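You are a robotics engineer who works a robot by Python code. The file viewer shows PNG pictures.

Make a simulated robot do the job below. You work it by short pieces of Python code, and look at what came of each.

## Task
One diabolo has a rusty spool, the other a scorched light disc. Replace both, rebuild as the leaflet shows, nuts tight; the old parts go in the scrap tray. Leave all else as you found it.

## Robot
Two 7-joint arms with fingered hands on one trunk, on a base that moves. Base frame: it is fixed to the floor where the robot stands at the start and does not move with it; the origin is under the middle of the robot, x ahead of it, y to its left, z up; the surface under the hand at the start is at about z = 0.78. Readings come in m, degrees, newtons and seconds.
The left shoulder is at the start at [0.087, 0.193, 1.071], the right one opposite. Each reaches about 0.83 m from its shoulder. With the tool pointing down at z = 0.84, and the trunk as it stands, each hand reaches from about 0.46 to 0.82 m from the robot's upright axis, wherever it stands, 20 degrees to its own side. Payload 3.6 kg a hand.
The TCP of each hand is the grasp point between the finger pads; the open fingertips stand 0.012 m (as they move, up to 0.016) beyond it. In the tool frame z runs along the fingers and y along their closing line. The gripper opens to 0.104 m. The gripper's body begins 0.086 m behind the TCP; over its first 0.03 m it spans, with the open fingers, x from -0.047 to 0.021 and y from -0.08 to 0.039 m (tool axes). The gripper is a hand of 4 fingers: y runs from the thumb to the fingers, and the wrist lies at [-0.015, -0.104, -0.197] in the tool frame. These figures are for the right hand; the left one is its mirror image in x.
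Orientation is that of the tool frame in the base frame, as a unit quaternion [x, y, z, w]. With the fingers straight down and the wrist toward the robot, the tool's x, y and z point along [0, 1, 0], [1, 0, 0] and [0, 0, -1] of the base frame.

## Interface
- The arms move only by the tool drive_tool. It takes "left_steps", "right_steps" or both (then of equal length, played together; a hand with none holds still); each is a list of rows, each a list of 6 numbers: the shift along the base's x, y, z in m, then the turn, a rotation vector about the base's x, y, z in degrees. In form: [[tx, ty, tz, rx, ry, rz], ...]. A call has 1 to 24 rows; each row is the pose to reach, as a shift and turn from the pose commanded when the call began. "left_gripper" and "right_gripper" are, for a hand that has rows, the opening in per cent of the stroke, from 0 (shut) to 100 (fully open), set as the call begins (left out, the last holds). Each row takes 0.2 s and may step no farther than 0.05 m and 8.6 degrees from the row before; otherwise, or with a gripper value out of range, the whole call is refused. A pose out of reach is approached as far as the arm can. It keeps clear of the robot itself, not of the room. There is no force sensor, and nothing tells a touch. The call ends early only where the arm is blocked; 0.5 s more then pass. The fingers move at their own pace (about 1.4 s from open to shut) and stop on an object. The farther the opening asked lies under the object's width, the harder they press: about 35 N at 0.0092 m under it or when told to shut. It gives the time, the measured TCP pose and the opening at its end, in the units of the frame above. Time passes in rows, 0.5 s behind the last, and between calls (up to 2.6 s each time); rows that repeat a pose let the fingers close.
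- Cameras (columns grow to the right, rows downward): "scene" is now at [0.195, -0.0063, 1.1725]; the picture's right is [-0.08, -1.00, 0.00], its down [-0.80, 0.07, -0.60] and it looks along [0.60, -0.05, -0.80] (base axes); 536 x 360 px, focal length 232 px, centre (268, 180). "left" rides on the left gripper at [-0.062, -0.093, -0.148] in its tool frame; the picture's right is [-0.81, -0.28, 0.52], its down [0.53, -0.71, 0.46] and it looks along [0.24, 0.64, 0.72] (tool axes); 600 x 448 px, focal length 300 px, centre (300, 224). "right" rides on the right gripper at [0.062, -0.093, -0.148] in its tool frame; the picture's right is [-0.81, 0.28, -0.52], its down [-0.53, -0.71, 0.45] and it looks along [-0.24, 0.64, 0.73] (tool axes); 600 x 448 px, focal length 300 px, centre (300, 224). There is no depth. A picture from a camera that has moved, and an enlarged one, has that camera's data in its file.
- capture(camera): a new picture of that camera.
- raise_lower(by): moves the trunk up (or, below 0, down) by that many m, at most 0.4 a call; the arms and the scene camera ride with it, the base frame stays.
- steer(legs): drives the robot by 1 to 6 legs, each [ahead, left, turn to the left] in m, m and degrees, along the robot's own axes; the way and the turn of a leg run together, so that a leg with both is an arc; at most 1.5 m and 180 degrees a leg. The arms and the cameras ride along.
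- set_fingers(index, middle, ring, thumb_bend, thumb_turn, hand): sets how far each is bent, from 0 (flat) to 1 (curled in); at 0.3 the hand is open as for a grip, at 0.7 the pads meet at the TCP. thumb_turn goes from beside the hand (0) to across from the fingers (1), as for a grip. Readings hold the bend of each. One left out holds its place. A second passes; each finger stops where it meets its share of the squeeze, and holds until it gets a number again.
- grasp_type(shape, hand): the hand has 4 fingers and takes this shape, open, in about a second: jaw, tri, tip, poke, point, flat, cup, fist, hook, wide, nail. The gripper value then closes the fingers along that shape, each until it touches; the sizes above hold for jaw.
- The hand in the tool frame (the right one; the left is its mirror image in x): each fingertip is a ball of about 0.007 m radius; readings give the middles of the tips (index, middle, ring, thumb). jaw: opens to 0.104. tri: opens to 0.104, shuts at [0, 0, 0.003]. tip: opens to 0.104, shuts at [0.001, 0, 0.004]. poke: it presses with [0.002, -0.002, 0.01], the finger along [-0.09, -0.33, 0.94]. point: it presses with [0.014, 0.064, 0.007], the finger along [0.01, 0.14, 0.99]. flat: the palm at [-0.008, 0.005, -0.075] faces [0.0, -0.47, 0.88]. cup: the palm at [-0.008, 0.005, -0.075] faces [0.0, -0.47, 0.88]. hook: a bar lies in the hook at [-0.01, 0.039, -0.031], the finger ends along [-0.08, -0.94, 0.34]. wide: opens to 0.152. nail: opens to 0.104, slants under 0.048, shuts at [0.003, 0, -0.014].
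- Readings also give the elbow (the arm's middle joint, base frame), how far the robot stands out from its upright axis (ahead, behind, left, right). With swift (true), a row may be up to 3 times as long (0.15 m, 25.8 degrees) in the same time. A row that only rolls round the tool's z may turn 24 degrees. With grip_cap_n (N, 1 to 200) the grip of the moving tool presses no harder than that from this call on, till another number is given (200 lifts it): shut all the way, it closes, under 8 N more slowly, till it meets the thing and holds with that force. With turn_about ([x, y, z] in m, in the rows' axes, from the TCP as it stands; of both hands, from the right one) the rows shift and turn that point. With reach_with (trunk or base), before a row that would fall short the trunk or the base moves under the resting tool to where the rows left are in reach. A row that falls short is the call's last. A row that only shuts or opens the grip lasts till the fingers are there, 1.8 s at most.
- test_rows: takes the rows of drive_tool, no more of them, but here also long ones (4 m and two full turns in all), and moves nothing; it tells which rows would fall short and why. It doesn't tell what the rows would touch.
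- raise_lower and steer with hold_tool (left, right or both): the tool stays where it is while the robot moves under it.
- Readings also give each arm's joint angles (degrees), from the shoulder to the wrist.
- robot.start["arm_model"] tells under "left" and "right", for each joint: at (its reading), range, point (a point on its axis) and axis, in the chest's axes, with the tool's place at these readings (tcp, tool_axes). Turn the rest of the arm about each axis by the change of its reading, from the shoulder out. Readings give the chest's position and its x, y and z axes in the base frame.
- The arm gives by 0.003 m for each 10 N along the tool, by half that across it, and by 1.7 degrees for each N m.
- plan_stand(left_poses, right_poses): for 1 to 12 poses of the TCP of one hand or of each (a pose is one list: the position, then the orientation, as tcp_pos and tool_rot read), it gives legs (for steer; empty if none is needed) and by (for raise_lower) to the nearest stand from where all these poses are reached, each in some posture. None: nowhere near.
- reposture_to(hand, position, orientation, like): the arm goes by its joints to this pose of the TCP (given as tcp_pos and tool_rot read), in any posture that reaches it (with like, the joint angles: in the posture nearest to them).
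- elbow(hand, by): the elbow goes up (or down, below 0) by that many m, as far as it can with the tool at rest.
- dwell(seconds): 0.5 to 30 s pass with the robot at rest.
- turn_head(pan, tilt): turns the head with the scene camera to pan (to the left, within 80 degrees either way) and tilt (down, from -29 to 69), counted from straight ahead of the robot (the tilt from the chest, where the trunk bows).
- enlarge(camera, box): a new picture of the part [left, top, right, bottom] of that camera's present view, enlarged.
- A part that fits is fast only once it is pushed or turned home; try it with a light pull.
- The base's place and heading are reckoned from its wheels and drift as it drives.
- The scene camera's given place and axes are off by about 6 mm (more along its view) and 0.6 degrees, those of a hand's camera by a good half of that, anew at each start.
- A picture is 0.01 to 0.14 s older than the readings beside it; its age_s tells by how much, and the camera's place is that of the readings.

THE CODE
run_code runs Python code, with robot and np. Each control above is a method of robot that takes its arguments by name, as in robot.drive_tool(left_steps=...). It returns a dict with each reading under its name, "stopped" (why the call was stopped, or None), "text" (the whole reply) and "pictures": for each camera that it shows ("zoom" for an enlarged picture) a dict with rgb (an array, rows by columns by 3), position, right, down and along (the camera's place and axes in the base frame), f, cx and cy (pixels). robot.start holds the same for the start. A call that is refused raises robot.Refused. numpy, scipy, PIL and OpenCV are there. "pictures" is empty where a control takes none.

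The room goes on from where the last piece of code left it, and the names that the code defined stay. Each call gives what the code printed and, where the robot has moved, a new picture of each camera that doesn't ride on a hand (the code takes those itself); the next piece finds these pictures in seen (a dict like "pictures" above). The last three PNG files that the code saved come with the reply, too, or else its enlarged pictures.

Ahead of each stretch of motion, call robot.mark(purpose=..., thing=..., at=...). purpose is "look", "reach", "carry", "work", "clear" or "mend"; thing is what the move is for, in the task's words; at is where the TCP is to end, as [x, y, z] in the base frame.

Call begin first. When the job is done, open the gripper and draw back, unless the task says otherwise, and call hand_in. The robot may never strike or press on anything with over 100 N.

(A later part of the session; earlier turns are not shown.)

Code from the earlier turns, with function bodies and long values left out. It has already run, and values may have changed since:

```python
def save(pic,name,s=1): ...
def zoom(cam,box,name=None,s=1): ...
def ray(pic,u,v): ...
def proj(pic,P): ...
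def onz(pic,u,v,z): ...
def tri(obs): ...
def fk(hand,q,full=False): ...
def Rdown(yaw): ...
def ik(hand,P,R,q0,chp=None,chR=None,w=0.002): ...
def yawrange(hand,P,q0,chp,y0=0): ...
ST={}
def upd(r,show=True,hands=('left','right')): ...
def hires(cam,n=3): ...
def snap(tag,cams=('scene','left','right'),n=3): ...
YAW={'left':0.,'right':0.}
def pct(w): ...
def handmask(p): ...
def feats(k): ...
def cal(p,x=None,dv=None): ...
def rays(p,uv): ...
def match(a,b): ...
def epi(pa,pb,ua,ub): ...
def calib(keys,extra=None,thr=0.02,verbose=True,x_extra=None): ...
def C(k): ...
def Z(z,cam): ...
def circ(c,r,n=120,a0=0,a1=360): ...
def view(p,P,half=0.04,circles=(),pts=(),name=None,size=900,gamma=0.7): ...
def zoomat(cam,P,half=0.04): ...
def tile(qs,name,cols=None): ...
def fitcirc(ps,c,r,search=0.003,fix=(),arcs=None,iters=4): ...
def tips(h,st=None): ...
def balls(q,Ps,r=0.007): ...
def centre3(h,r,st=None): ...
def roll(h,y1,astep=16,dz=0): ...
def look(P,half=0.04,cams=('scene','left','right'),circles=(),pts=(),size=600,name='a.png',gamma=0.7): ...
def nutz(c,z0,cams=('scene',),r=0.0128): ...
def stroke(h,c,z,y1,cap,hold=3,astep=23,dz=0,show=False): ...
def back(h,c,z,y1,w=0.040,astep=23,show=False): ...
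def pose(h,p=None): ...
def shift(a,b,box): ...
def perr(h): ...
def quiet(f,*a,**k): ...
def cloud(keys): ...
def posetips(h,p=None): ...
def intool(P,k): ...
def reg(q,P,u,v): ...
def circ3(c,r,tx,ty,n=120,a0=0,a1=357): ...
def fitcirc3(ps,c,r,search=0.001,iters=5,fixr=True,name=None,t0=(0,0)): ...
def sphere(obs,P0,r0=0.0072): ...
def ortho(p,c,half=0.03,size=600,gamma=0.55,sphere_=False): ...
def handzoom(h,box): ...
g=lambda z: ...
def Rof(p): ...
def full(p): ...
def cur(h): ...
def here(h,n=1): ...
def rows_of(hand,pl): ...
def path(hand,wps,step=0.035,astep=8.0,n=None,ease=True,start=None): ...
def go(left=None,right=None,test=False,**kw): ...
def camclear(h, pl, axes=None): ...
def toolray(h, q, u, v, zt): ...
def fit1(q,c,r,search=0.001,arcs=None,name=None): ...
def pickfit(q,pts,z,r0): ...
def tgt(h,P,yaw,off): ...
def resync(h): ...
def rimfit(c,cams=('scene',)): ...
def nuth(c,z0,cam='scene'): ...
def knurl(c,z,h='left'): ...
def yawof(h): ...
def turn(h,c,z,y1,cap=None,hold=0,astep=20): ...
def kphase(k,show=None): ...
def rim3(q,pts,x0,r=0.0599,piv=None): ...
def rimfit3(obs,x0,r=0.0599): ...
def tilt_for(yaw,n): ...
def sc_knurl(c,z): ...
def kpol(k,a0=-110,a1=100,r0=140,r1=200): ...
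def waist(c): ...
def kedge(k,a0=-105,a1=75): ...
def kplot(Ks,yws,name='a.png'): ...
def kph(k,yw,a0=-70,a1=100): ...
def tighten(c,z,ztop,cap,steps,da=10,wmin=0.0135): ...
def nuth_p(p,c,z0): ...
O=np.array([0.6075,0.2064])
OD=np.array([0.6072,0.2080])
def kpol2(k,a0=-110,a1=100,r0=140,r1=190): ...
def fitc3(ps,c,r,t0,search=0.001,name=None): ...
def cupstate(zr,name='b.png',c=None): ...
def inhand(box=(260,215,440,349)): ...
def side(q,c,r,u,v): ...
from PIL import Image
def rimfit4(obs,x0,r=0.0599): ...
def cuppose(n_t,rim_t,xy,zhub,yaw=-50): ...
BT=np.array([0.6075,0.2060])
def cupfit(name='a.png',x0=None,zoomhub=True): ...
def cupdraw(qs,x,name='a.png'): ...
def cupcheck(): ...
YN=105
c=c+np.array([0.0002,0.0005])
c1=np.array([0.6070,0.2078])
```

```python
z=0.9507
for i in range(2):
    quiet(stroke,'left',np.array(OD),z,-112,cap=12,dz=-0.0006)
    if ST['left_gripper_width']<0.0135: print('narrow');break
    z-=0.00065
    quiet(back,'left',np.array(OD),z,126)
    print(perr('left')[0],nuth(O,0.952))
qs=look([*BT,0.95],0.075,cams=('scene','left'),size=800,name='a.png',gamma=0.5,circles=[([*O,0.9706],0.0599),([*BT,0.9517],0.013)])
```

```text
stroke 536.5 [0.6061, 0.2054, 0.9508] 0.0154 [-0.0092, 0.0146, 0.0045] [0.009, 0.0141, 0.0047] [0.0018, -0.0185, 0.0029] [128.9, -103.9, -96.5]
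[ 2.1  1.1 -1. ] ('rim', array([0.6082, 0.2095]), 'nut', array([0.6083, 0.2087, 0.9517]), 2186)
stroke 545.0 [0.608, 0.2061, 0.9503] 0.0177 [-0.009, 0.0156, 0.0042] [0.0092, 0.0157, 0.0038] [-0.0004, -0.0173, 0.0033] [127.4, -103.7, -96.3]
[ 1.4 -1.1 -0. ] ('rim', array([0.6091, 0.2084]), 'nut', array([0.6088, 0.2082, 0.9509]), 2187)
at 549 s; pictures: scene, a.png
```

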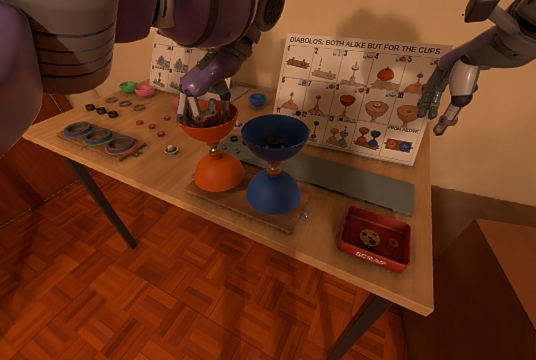

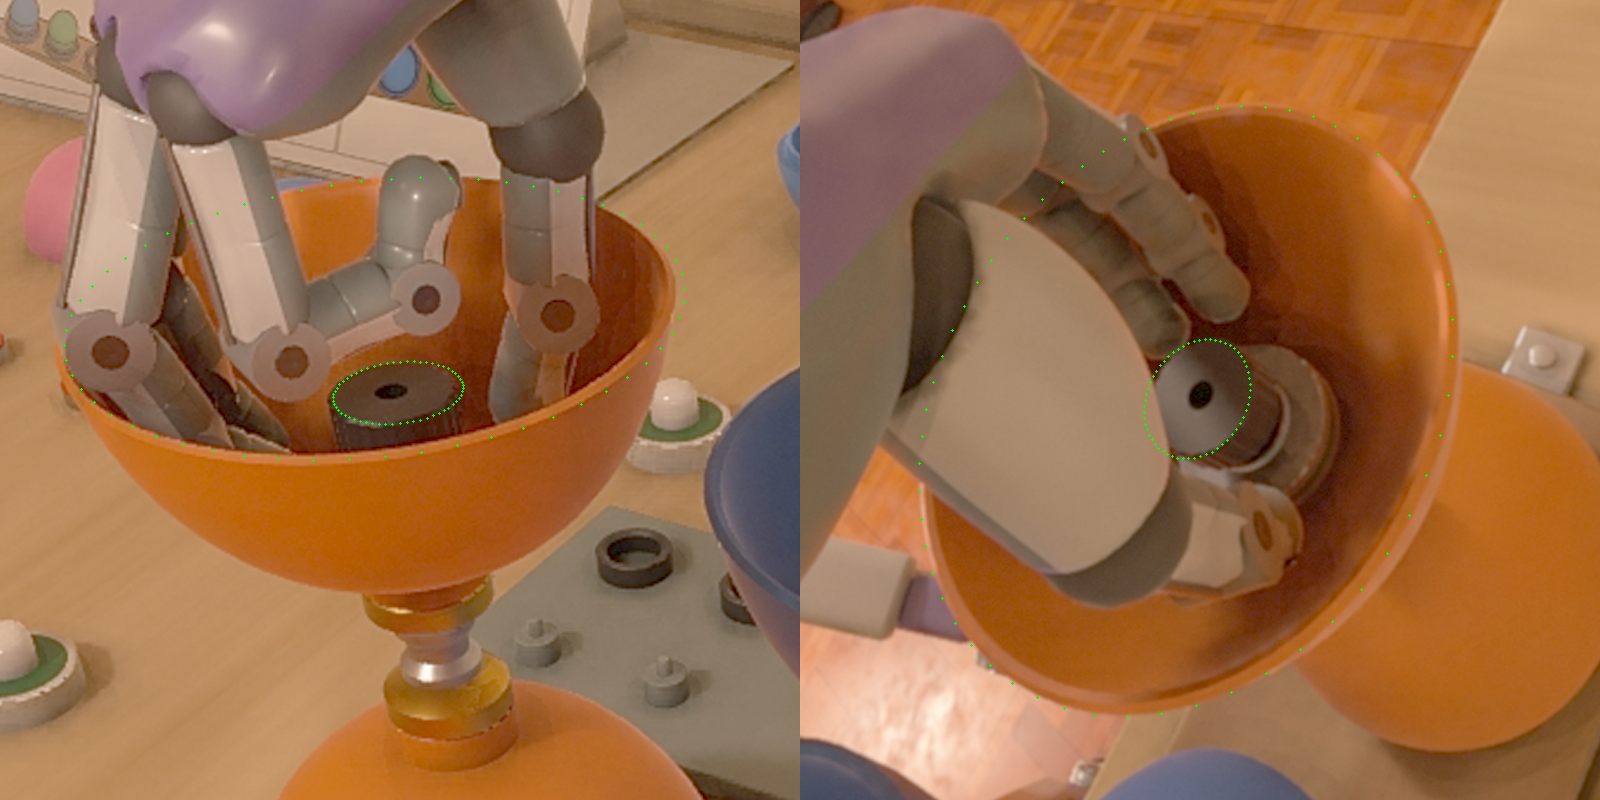

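```python
quiet(stroke,'left',np.array(OD),z,-112,cap=12,dz=-0.0006)
z-=0.00065
quiet(back,'left',np.array(OD),z,126)
print(z,perr('left')[0],nuth(O,0.951))
qs=look([*BT,0.945],0.03,cams=('scene','left'),size=800,name='a.png',gamma=0.5,circles=[([*BT,0.951],0.013)])
```

```text
stroke 553.6 [0.6065, 0.207, 0.9504] 0.0156 [-0.0092, 0.0148, 0.0041] [0.0086, 0.0148, 0.0028] [0.0001, -0.0174, 0.0032] [128.8, -103.5, -96.6]
0.9487499999999999 [0.7 0.3 1.3] ('rim', array([0.6091, 0.2078]), 'nut', array([0.6087, 0.2079, 0.9504]), 2211)
at 558 s; pictures: scene, a.png
```

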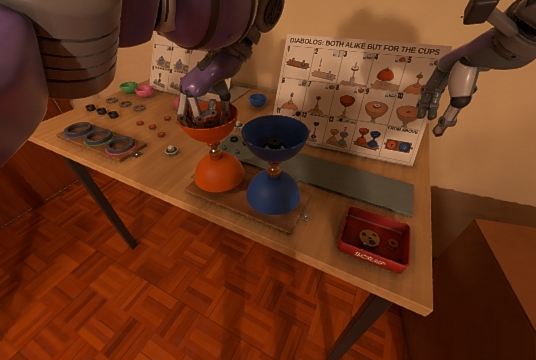

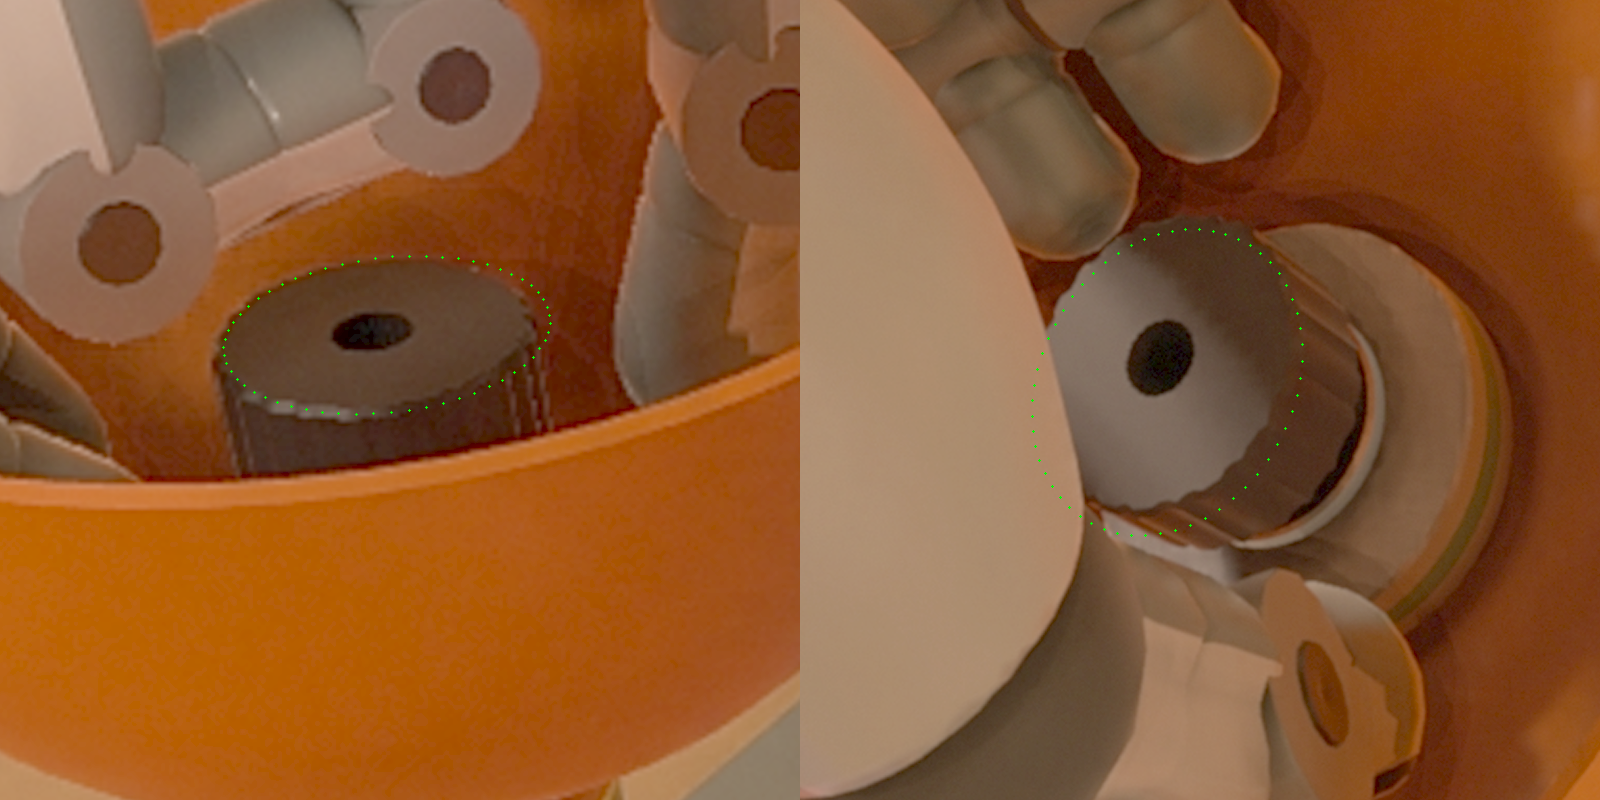

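```python
def segs(z,ztop,yaws):
    Ks=[];c=np.array(OD)
    turn('left',c,z,YAW['left'],cap=12,hold=2);Ks.append(knurl(c,ztop));ph0=kph(Ks[-1],0,-70,-8);print('   in-tool phase',ph0)
    for y in yaws:
        turn('left',c,z,y,astep=23);Ks.append(knurl(c,ztop));ph=kph(Ks[-1],0,-70,-8);d=(ph[0]-ph0[0]+7.5)%15-7.5;print('   in-tool phase',ph,round(d,1));ph0=ph
        if abs(d)>2.5 or ST['left_gripper_width']<0.0135 or ST['left_fingertips'][3][0]<-0.0025: print('stop');break
    tile(Ks,'a.png');tile([kpol(k) for k in Ks[-1:]],'b.png')
    return Ks
z=0.9483
Ks=segs(z,0.9505,[73.5,21,-31.5,-84])
print(nuth(O,0.951))
```

```text
559.7 yaw 126.0 125.9 [0.6072, 0.2059, 0.95] 0.0186 [-0.0093, 0.0147, 0.0035] [0.008, 0.0174, 0.004] [-0.0003, -0.0189, 0.003]
   in-tool phase (13.2, 0.98)
560.8 yaw 73.5 73.4 [0.6072, 0.2061, 0.9497] 0.0188 [-0.0089, 0.0136, 0.0034] [0.009, 0.0153, 0.0027] [-0.0009, -0.0177, 0.0029]
   in-tool phase (3.7, 0.16) 5.5
stop
('rim', array([0.6087, 0.2091]), 'nut', array([0.6085, 0.2088, 0.9501]), 2155)
at 561 s; pictures: scene, a.png, b.png
```

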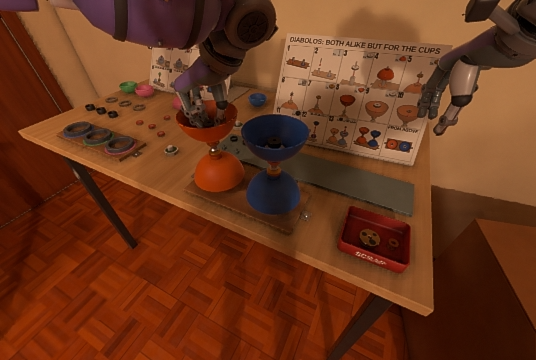

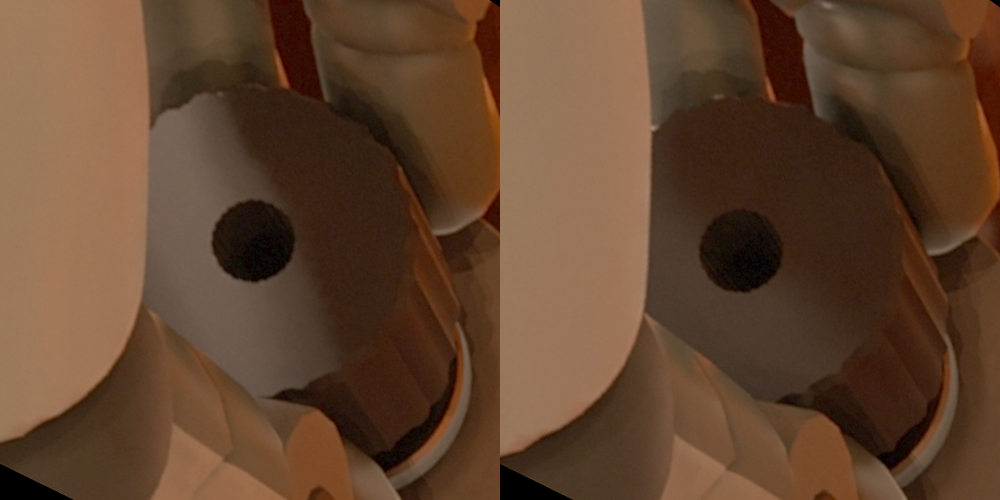

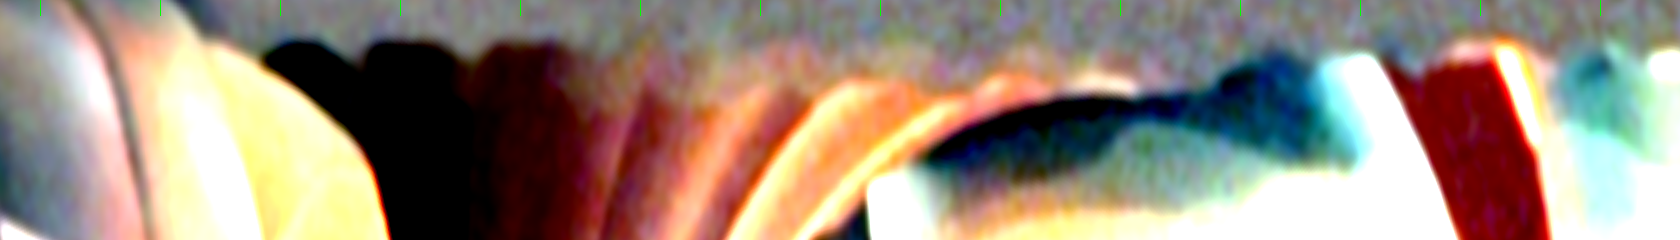

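```python
def showk(Ks,name='a.png'):
    top=np.hstack([k['ov'] for k in Ks])
    Image.fromarray((255*(top/255.)**0.7).astype(np.uint8)).save(name)
    Image.fromarray(np.vstack([kpol(k)['ov'] for k in Ks])).save('b.png')
c=np.array(OD)
turn('left',c,z,21,astep=23);Ks.append(knurl(c,0.9505));print(kph(Ks[-1],0,-80,-40),[kph(k,0,-80,-40) for k in Ks])
showk(Ks[-3:]);print(nuth(O,0.951))
```

```text
562.0 yaw 21 21.2 [0.6073, 0.2064, 0.9499] 0.0187 [-0.0089, 0.0136, 0.0034] [0.0091, 0.0158, 0.0032] [0.0011, -0.0169, 0.0032]
(13.1, 1.64) [(10.9, 1.27), (11.2, 1.27), (13.1, 1.64)]
Traceback (most recent call last):
  File "code234", line 7, in <module>
    showk(Ks[-3:]);print(nuth(O,0.951))
                         ~~~~^^^^^^^^^
  File "code123", line 7, in nuth
    n_,lab=cv2.connectedComponents(m.astype(np.uint8));k=lab[100,100] if lab[100,100] else np.bincount(lab[70:130,70:130].ravel())[1:].argmax()+1
                                                                                           ~~~~~~~~~~~~~~~~~~~~~~~~~~~~~~~~~~~~~~~~~~~~~~~~~~^^
ValueError: attempt to get argmax of an empty sequence
at 562 s; pictures: scene, a.png, b.png
```

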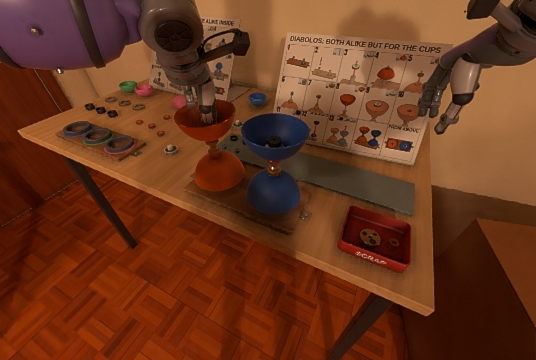

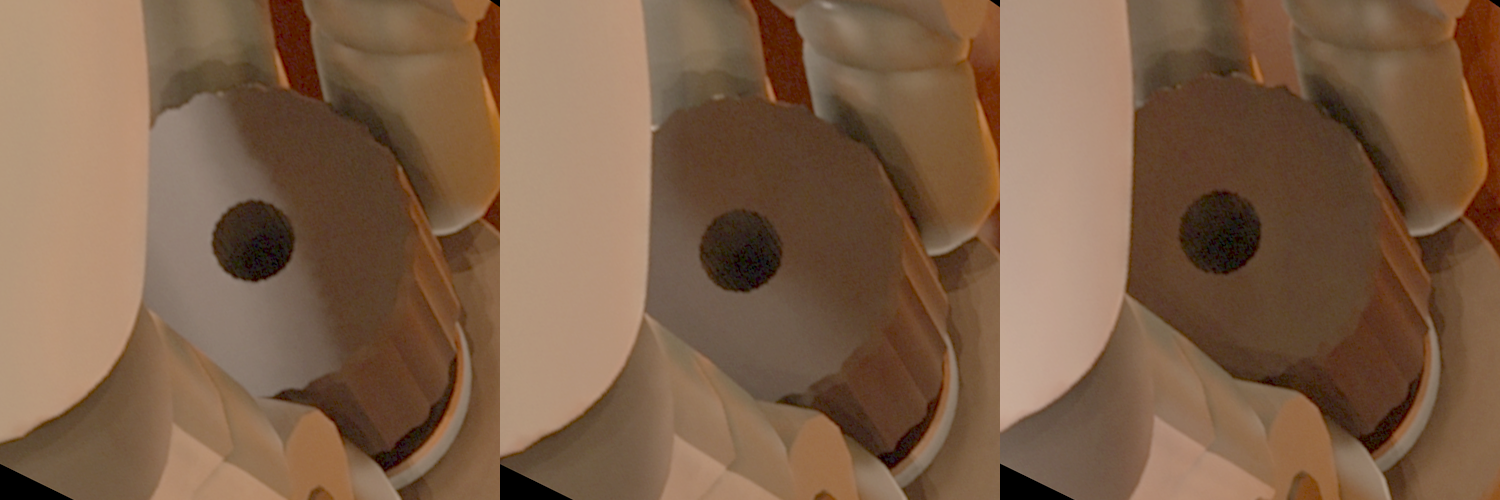

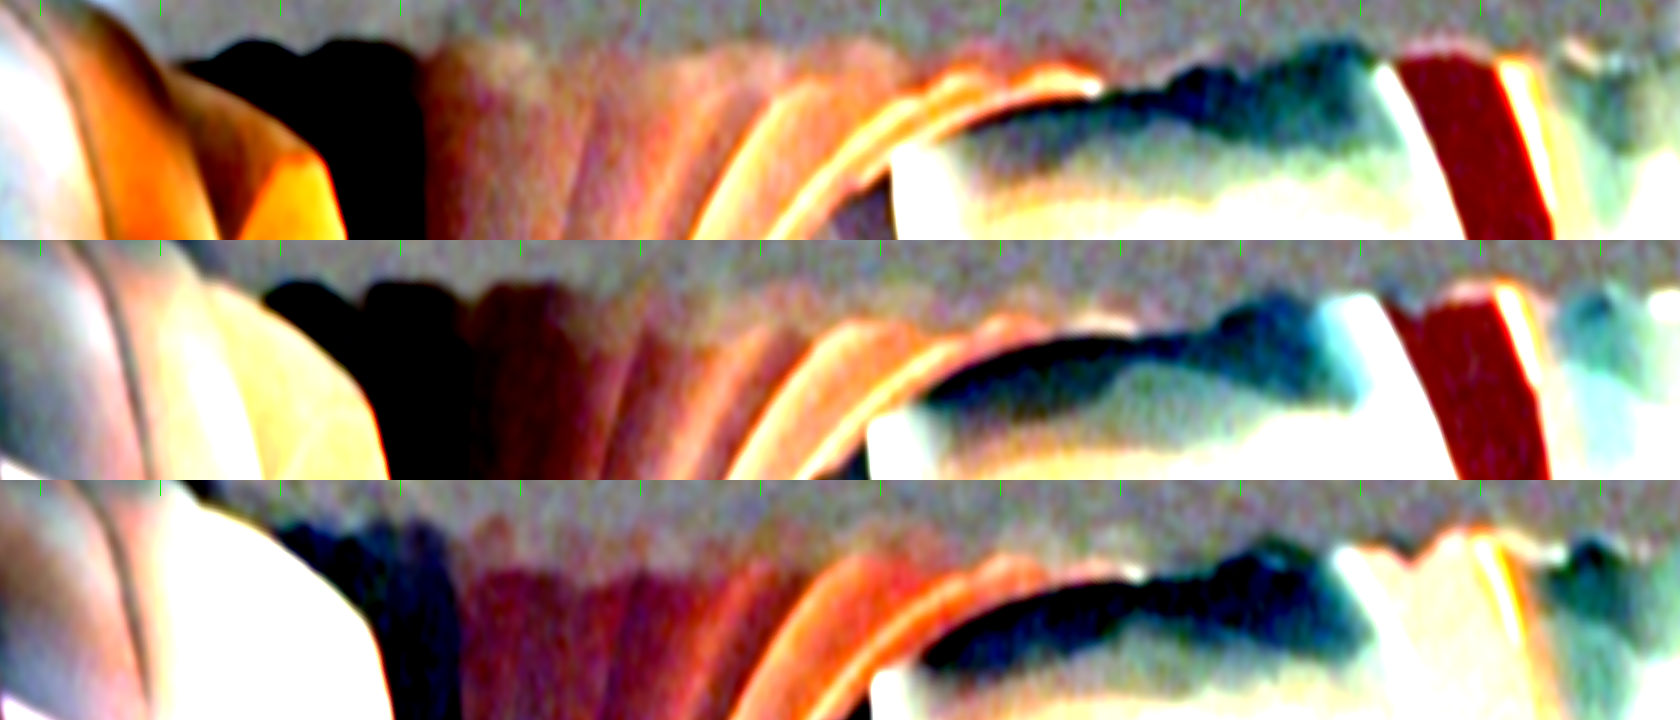

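```python
for y in(-31.5,-84):
    turn('left',c,z,y,astep=23);Ks.append(knurl(c,0.9503))
    if ST['left_gripper_width']<0.0145 or ST['left_fingertips'][3][0]<-0.002: print('stop');break
showk(Ks[-3:])
try: print(nuth(O,0.951))
except Exception as e: print(e)
```

```text
563.1 yaw -31.5 -31.6 [0.6072, 0.2062, 0.9498] 0.0193 [-0.0077, 0.0137, 0.0046] [0.0091, 0.0158, 0.0032] [0.0011, -0.0169, 0.0032]
564.6 yaw -84 -84.0 [0.6068, 0.2057, 0.9499] 0.0194 [-0.0078, 0.0134, 0.0038] [0.0091, 0.0158, 0.0032] [0.0005, -0.0184, 0.0025]
('rim', array([0.6068, 0.2082]), 'nut', array([0.607 , 0.2077, 0.9523]), 2027)
at 565 s; pictures: scene, a.png, b.png
```

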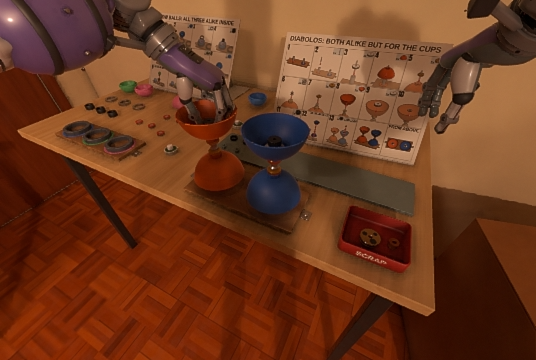

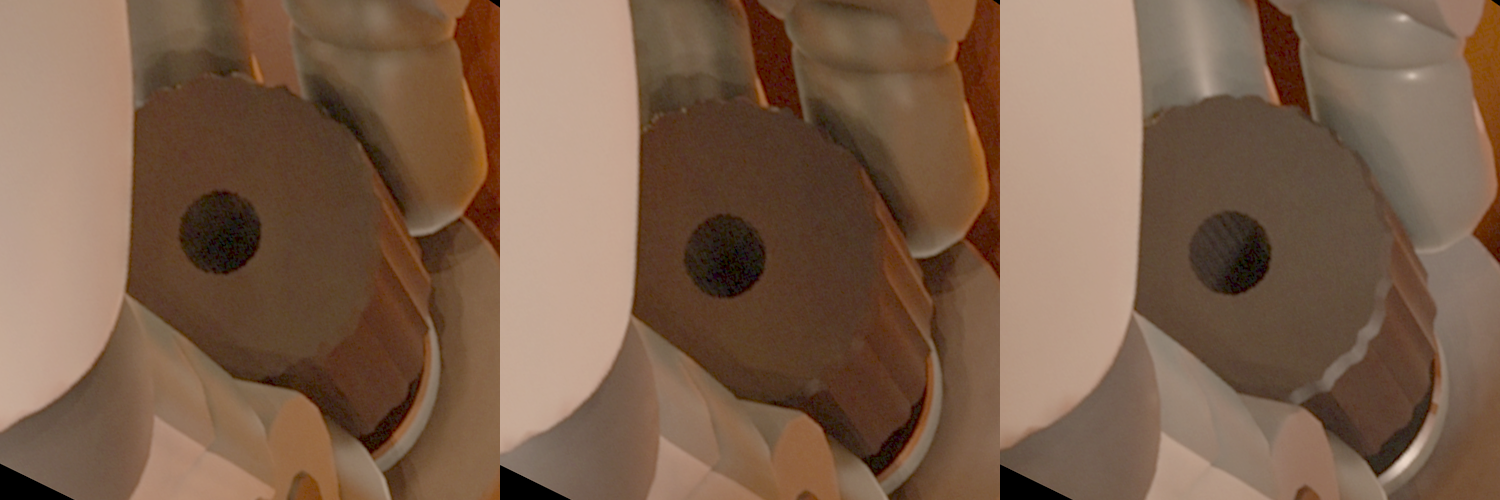

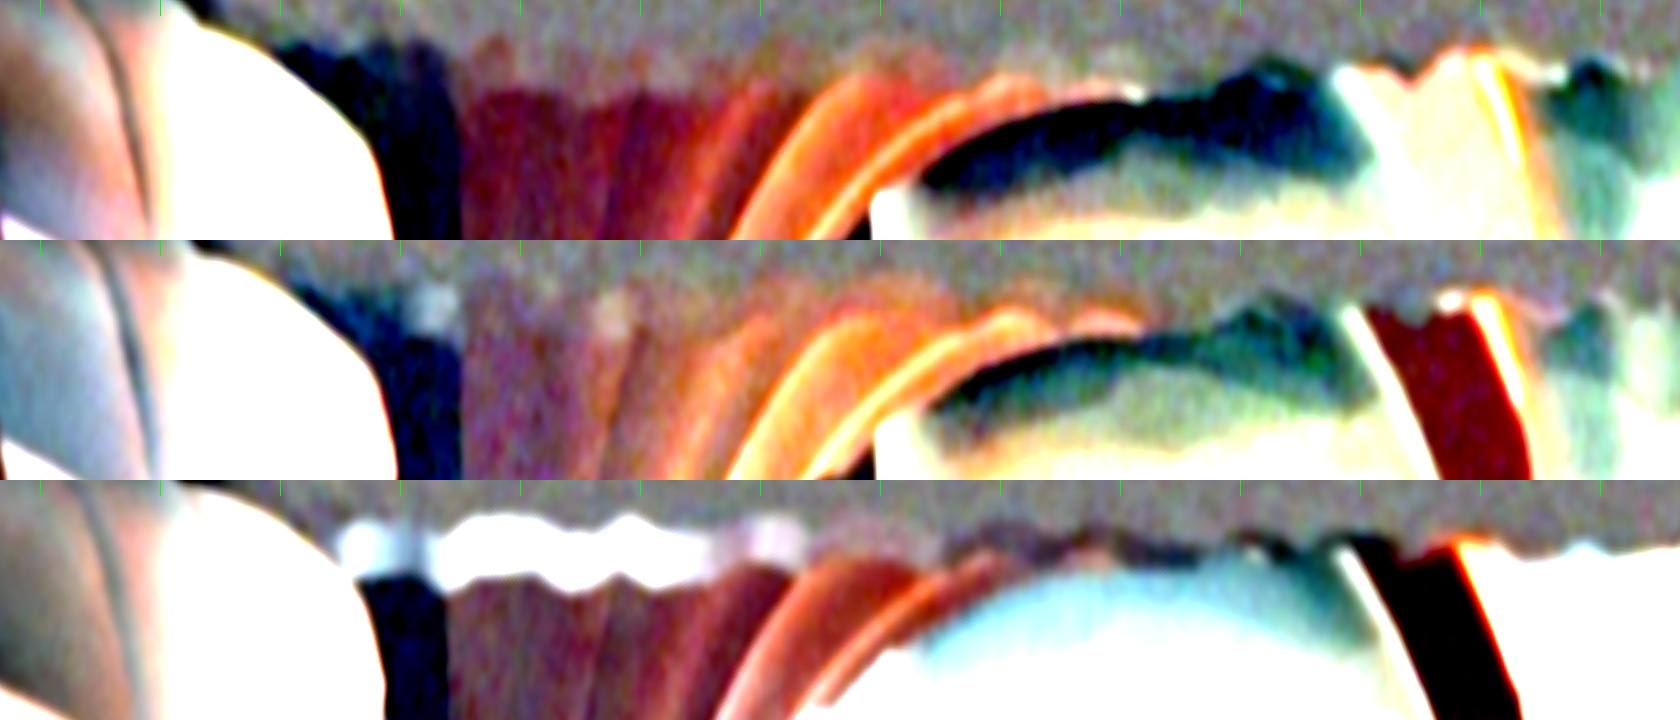

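```python
z=0.9475
quiet(back,'left',c,z,126)
print(perr('left')[0],nuth(O,0.950))
Ks=[]
turn('left',c,z,126,cap=12,hold=2);Ks.append(knurl(c,0.95))
for y in(73.5,21):
    turn('left',c,z,y,astep=23);Ks.append(knurl(c,0.95))
    if ST['left_gripper_width']<0.0145 or ST['left_fingertips'][3][0]<-0.002: print('stop');break
showk(Ks[-3:])
```

```text
[ 0.9  1.4 -0.4] ('rim', array([0.6078, 0.2094]), 'nut', array([0.6078, 0.2087, 0.95  ]), 2129)
571.1 yaw 126 126.0 [0.6074, 0.2065, 0.9488] 0.016 [-0.0088, 0.0151, 0.0046] [0.0096, 0.016, 0.0038] [-0.0006, -0.0192, 0.0031]
572.2 yaw 73.5 73.4 [0.6078, 0.2067, 0.9483] 0.0173 [-0.0087, 0.015, 0.0044] [0.0074, 0.0145, 0.0043] [-0.0013, -0.018, 0.0033]
573.4 yaw 21 21.1 [0.6075, 0.2069, 0.9486] 0.0173 [-0.0087, 0.015, 0.0044] [0.0074, 0.0145, 0.0043] [-0.0013, -0.018, 0.0033]
at 574 s; pictures: scene, a.png, b.png
```

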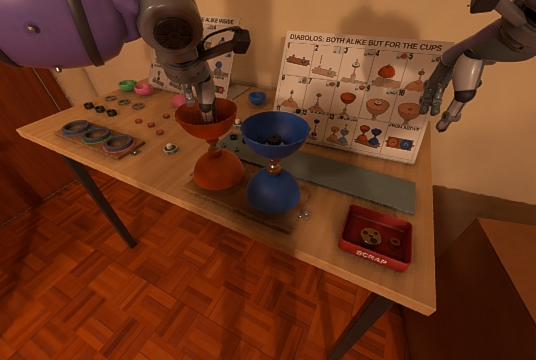

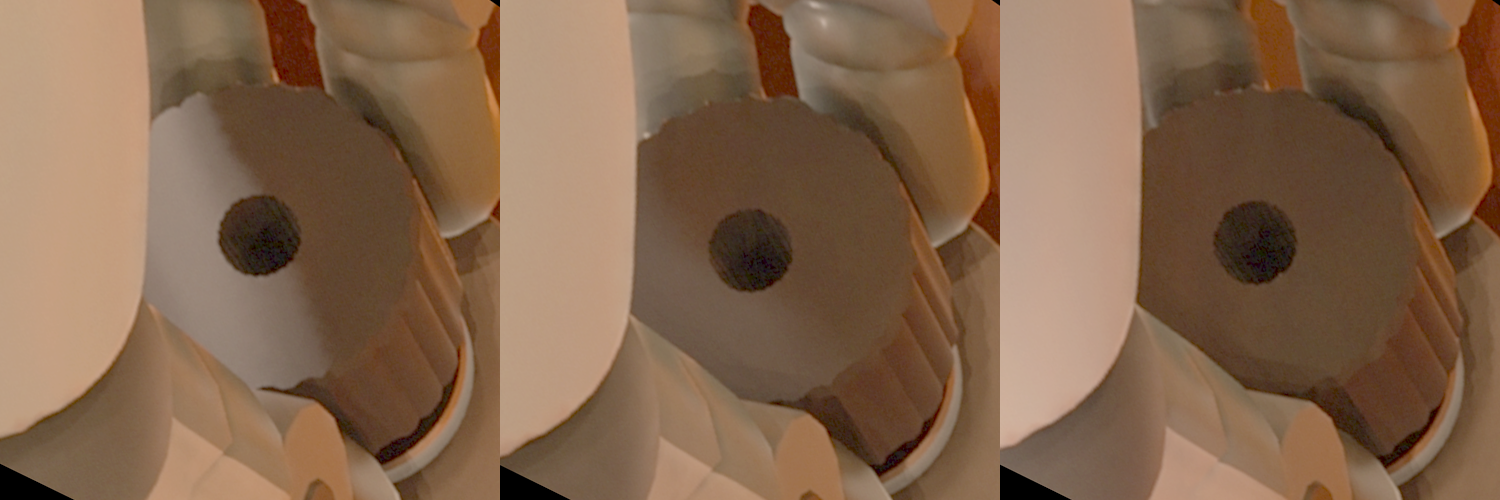

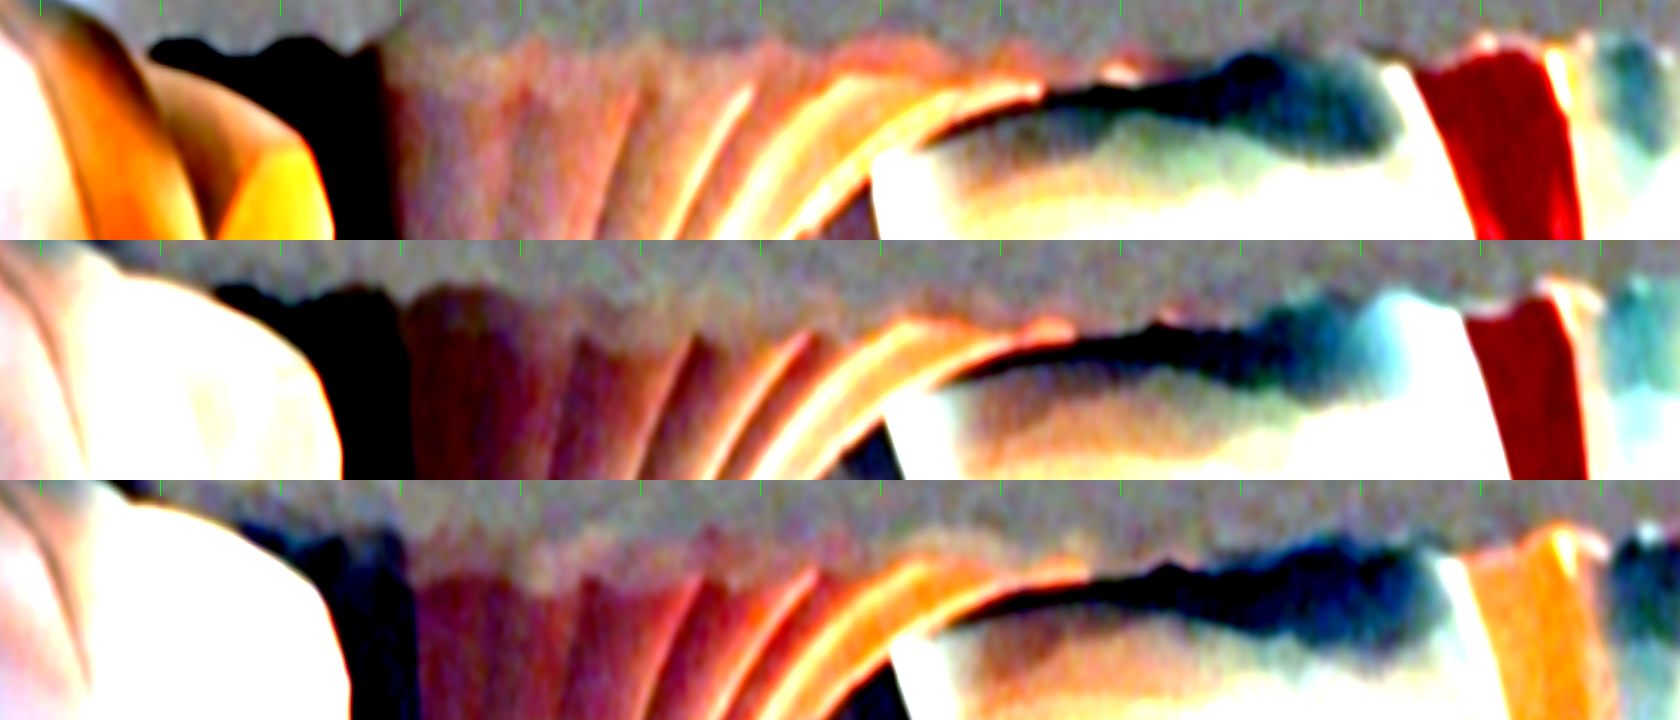

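```python
for y in(-31.5,):
    turn('left',c,z,y,astep=23);Ks.append(knurl(c,0.95))
showk(Ks[-3:])
```

```text
574.7 yaw -31.5 -31.5 [0.6074, 0.2064, 0.9465] 0.0173 [-0.0087, 0.015, 0.0044] [0.0084, 0.015, 0.0044] [0.0007, -0.0181, 0.004]
at 575 s; pictures: scene, a.png, b.png
```

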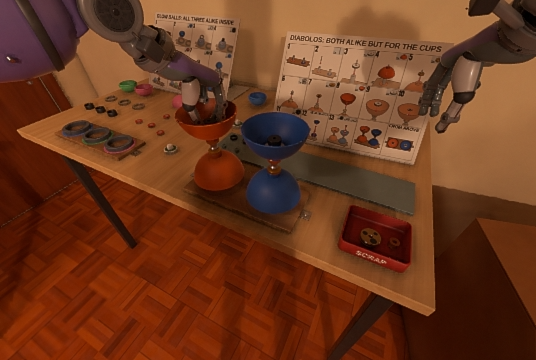

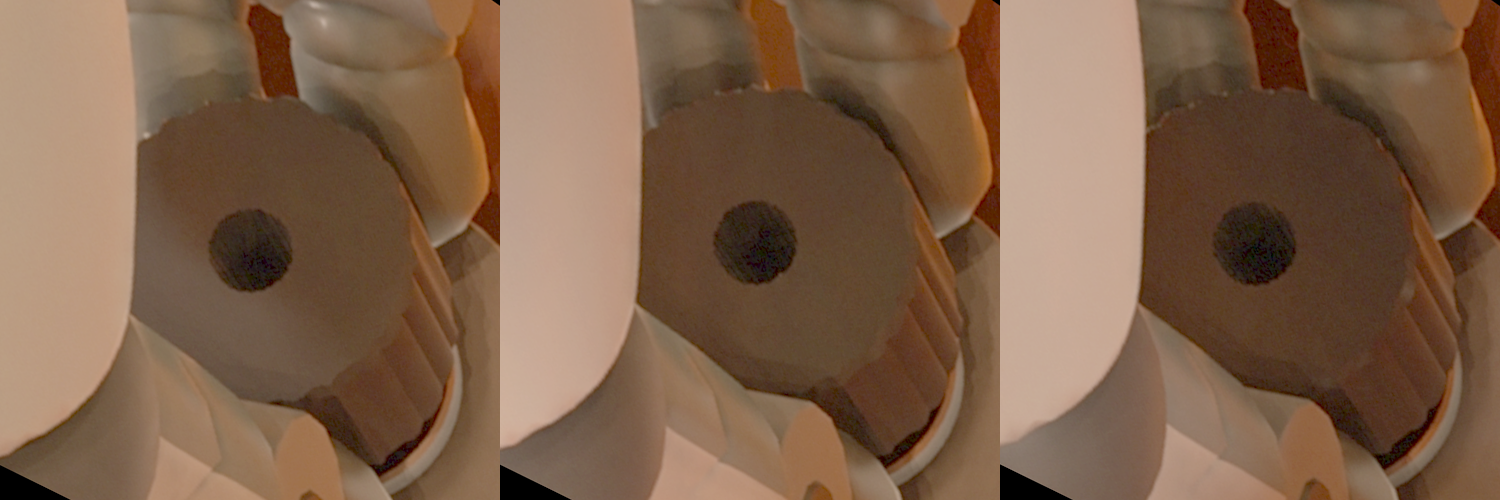

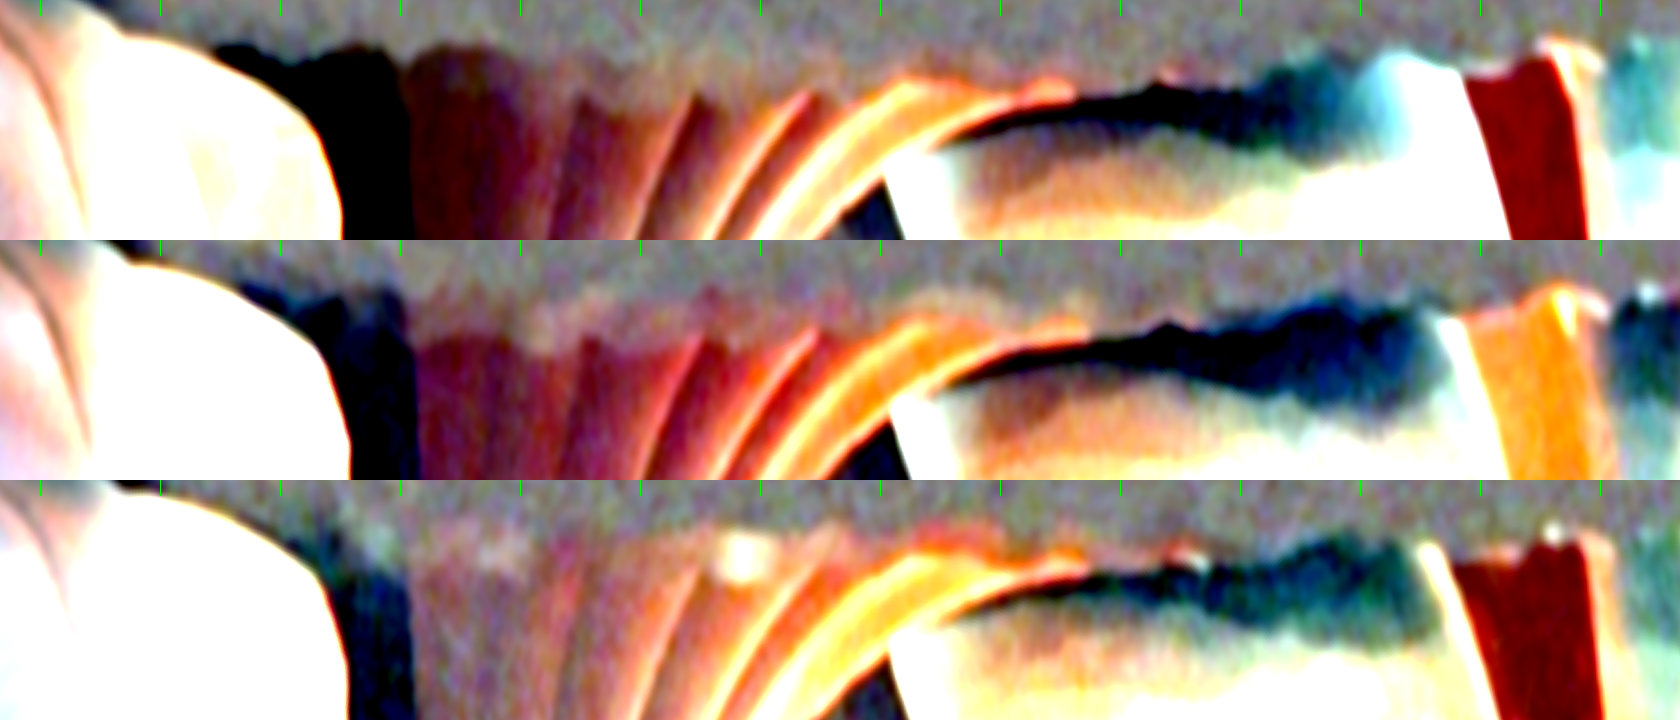

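```python
turn('left',c,z,-84,astep=23);Ks.append(knurl(c,0.95))
showk(Ks[-3:])
```

```text
575.9 yaw -84 -84.3 [0.6068, 0.2052, 0.9477] 0.017 [-0.0087, 0.015, 0.0044] [0.0084, 0.015, 0.0044] [0.0007, -0.0181, 0.004]
at 576 s; pictures: scene, a.png, b.png
```

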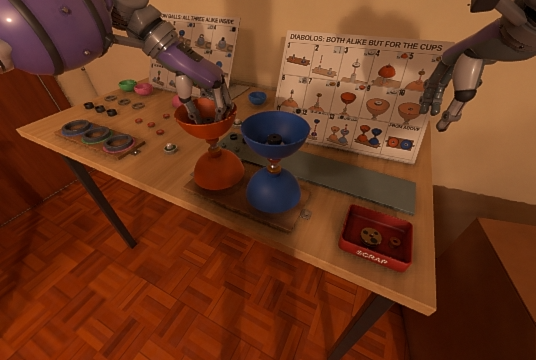

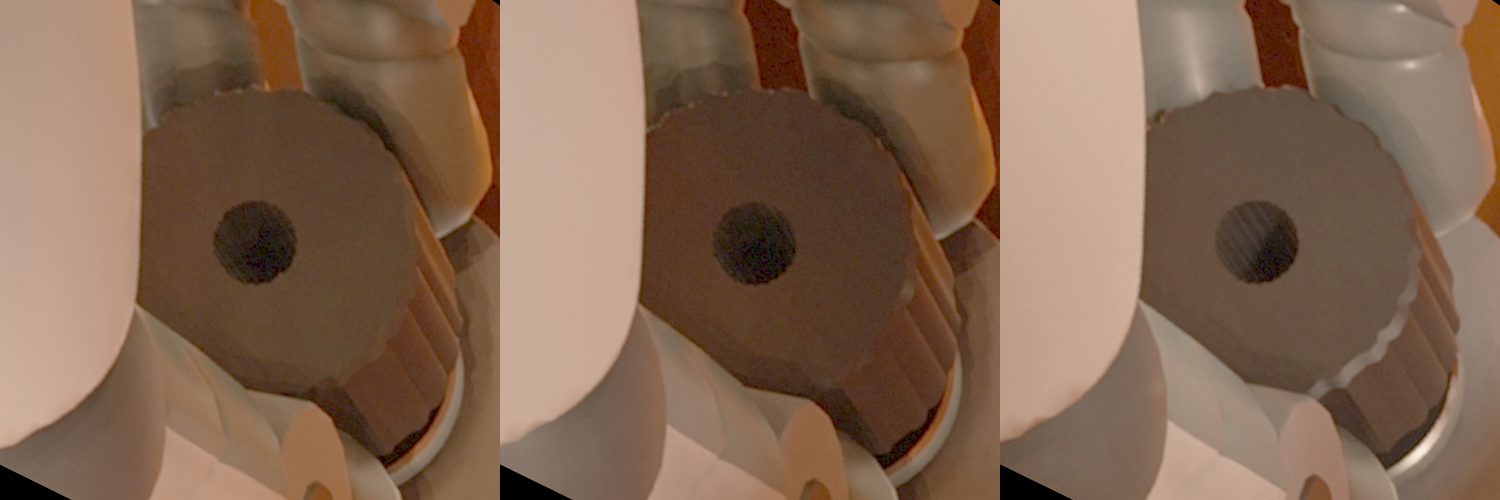

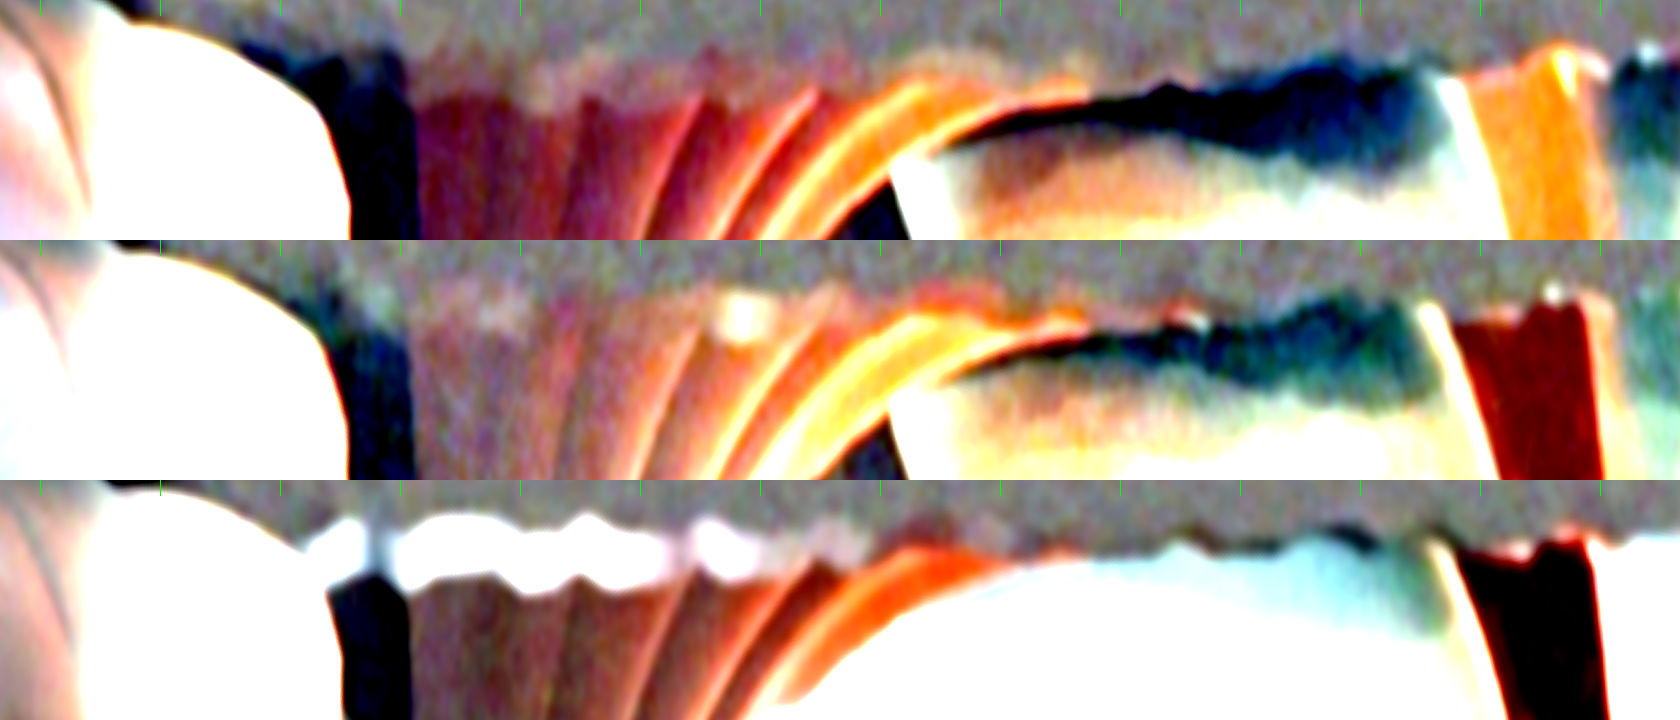

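```python
z=0.9470
quiet(back,'left',c,z,105)
print(perr('left')[0],nuth(O,0.950))
Ks=[]
turn('left',c,z,105,cap=12,hold=2);Ks.append(knurl(c,0.9495))
for y in(67.5,30):
    turn('left',c,z,y,astep=20);Ks.append(knurl(c,0.9495))
    if ST['left_gripper_width']<0.0145 or ST['left_fingertips'][3][0]<-0.002: print('stop');break
showk(Ks[-3:])
```

```text
[ 1.  -0.1 -0.1] ('rim', array([0.6086, 0.2099]), 'nut', array([0.6085, 0.2093, 0.9492]), 2152)
581.5 yaw 105 105.1 [0.6072, 0.2058, 0.9467] 0.0186 [-0.0082, 0.0142, 0.0048] [0.0088, 0.0154, 0.0033] [0.0003, -0.0194, 0.0026]
582.5 yaw 67.5 67.4 [0.6069, 0.2065, 0.9468] 0.0173 [-0.0096, 0.0144, 0.0046] [0.0099, 0.0143, 0.0026] [-0.0016, -0.0187, 0.0034]
583.5 yaw 30 30.0 [0.607, 0.2063, 0.9466] 0.0175 [-0.0095, 0.0141, 0.0036] [0.0099, 0.0143, 0.0026] [-0.0003, -0.0192, 0.003]
at 584 s; pictures: scene, a.png, b.png
```

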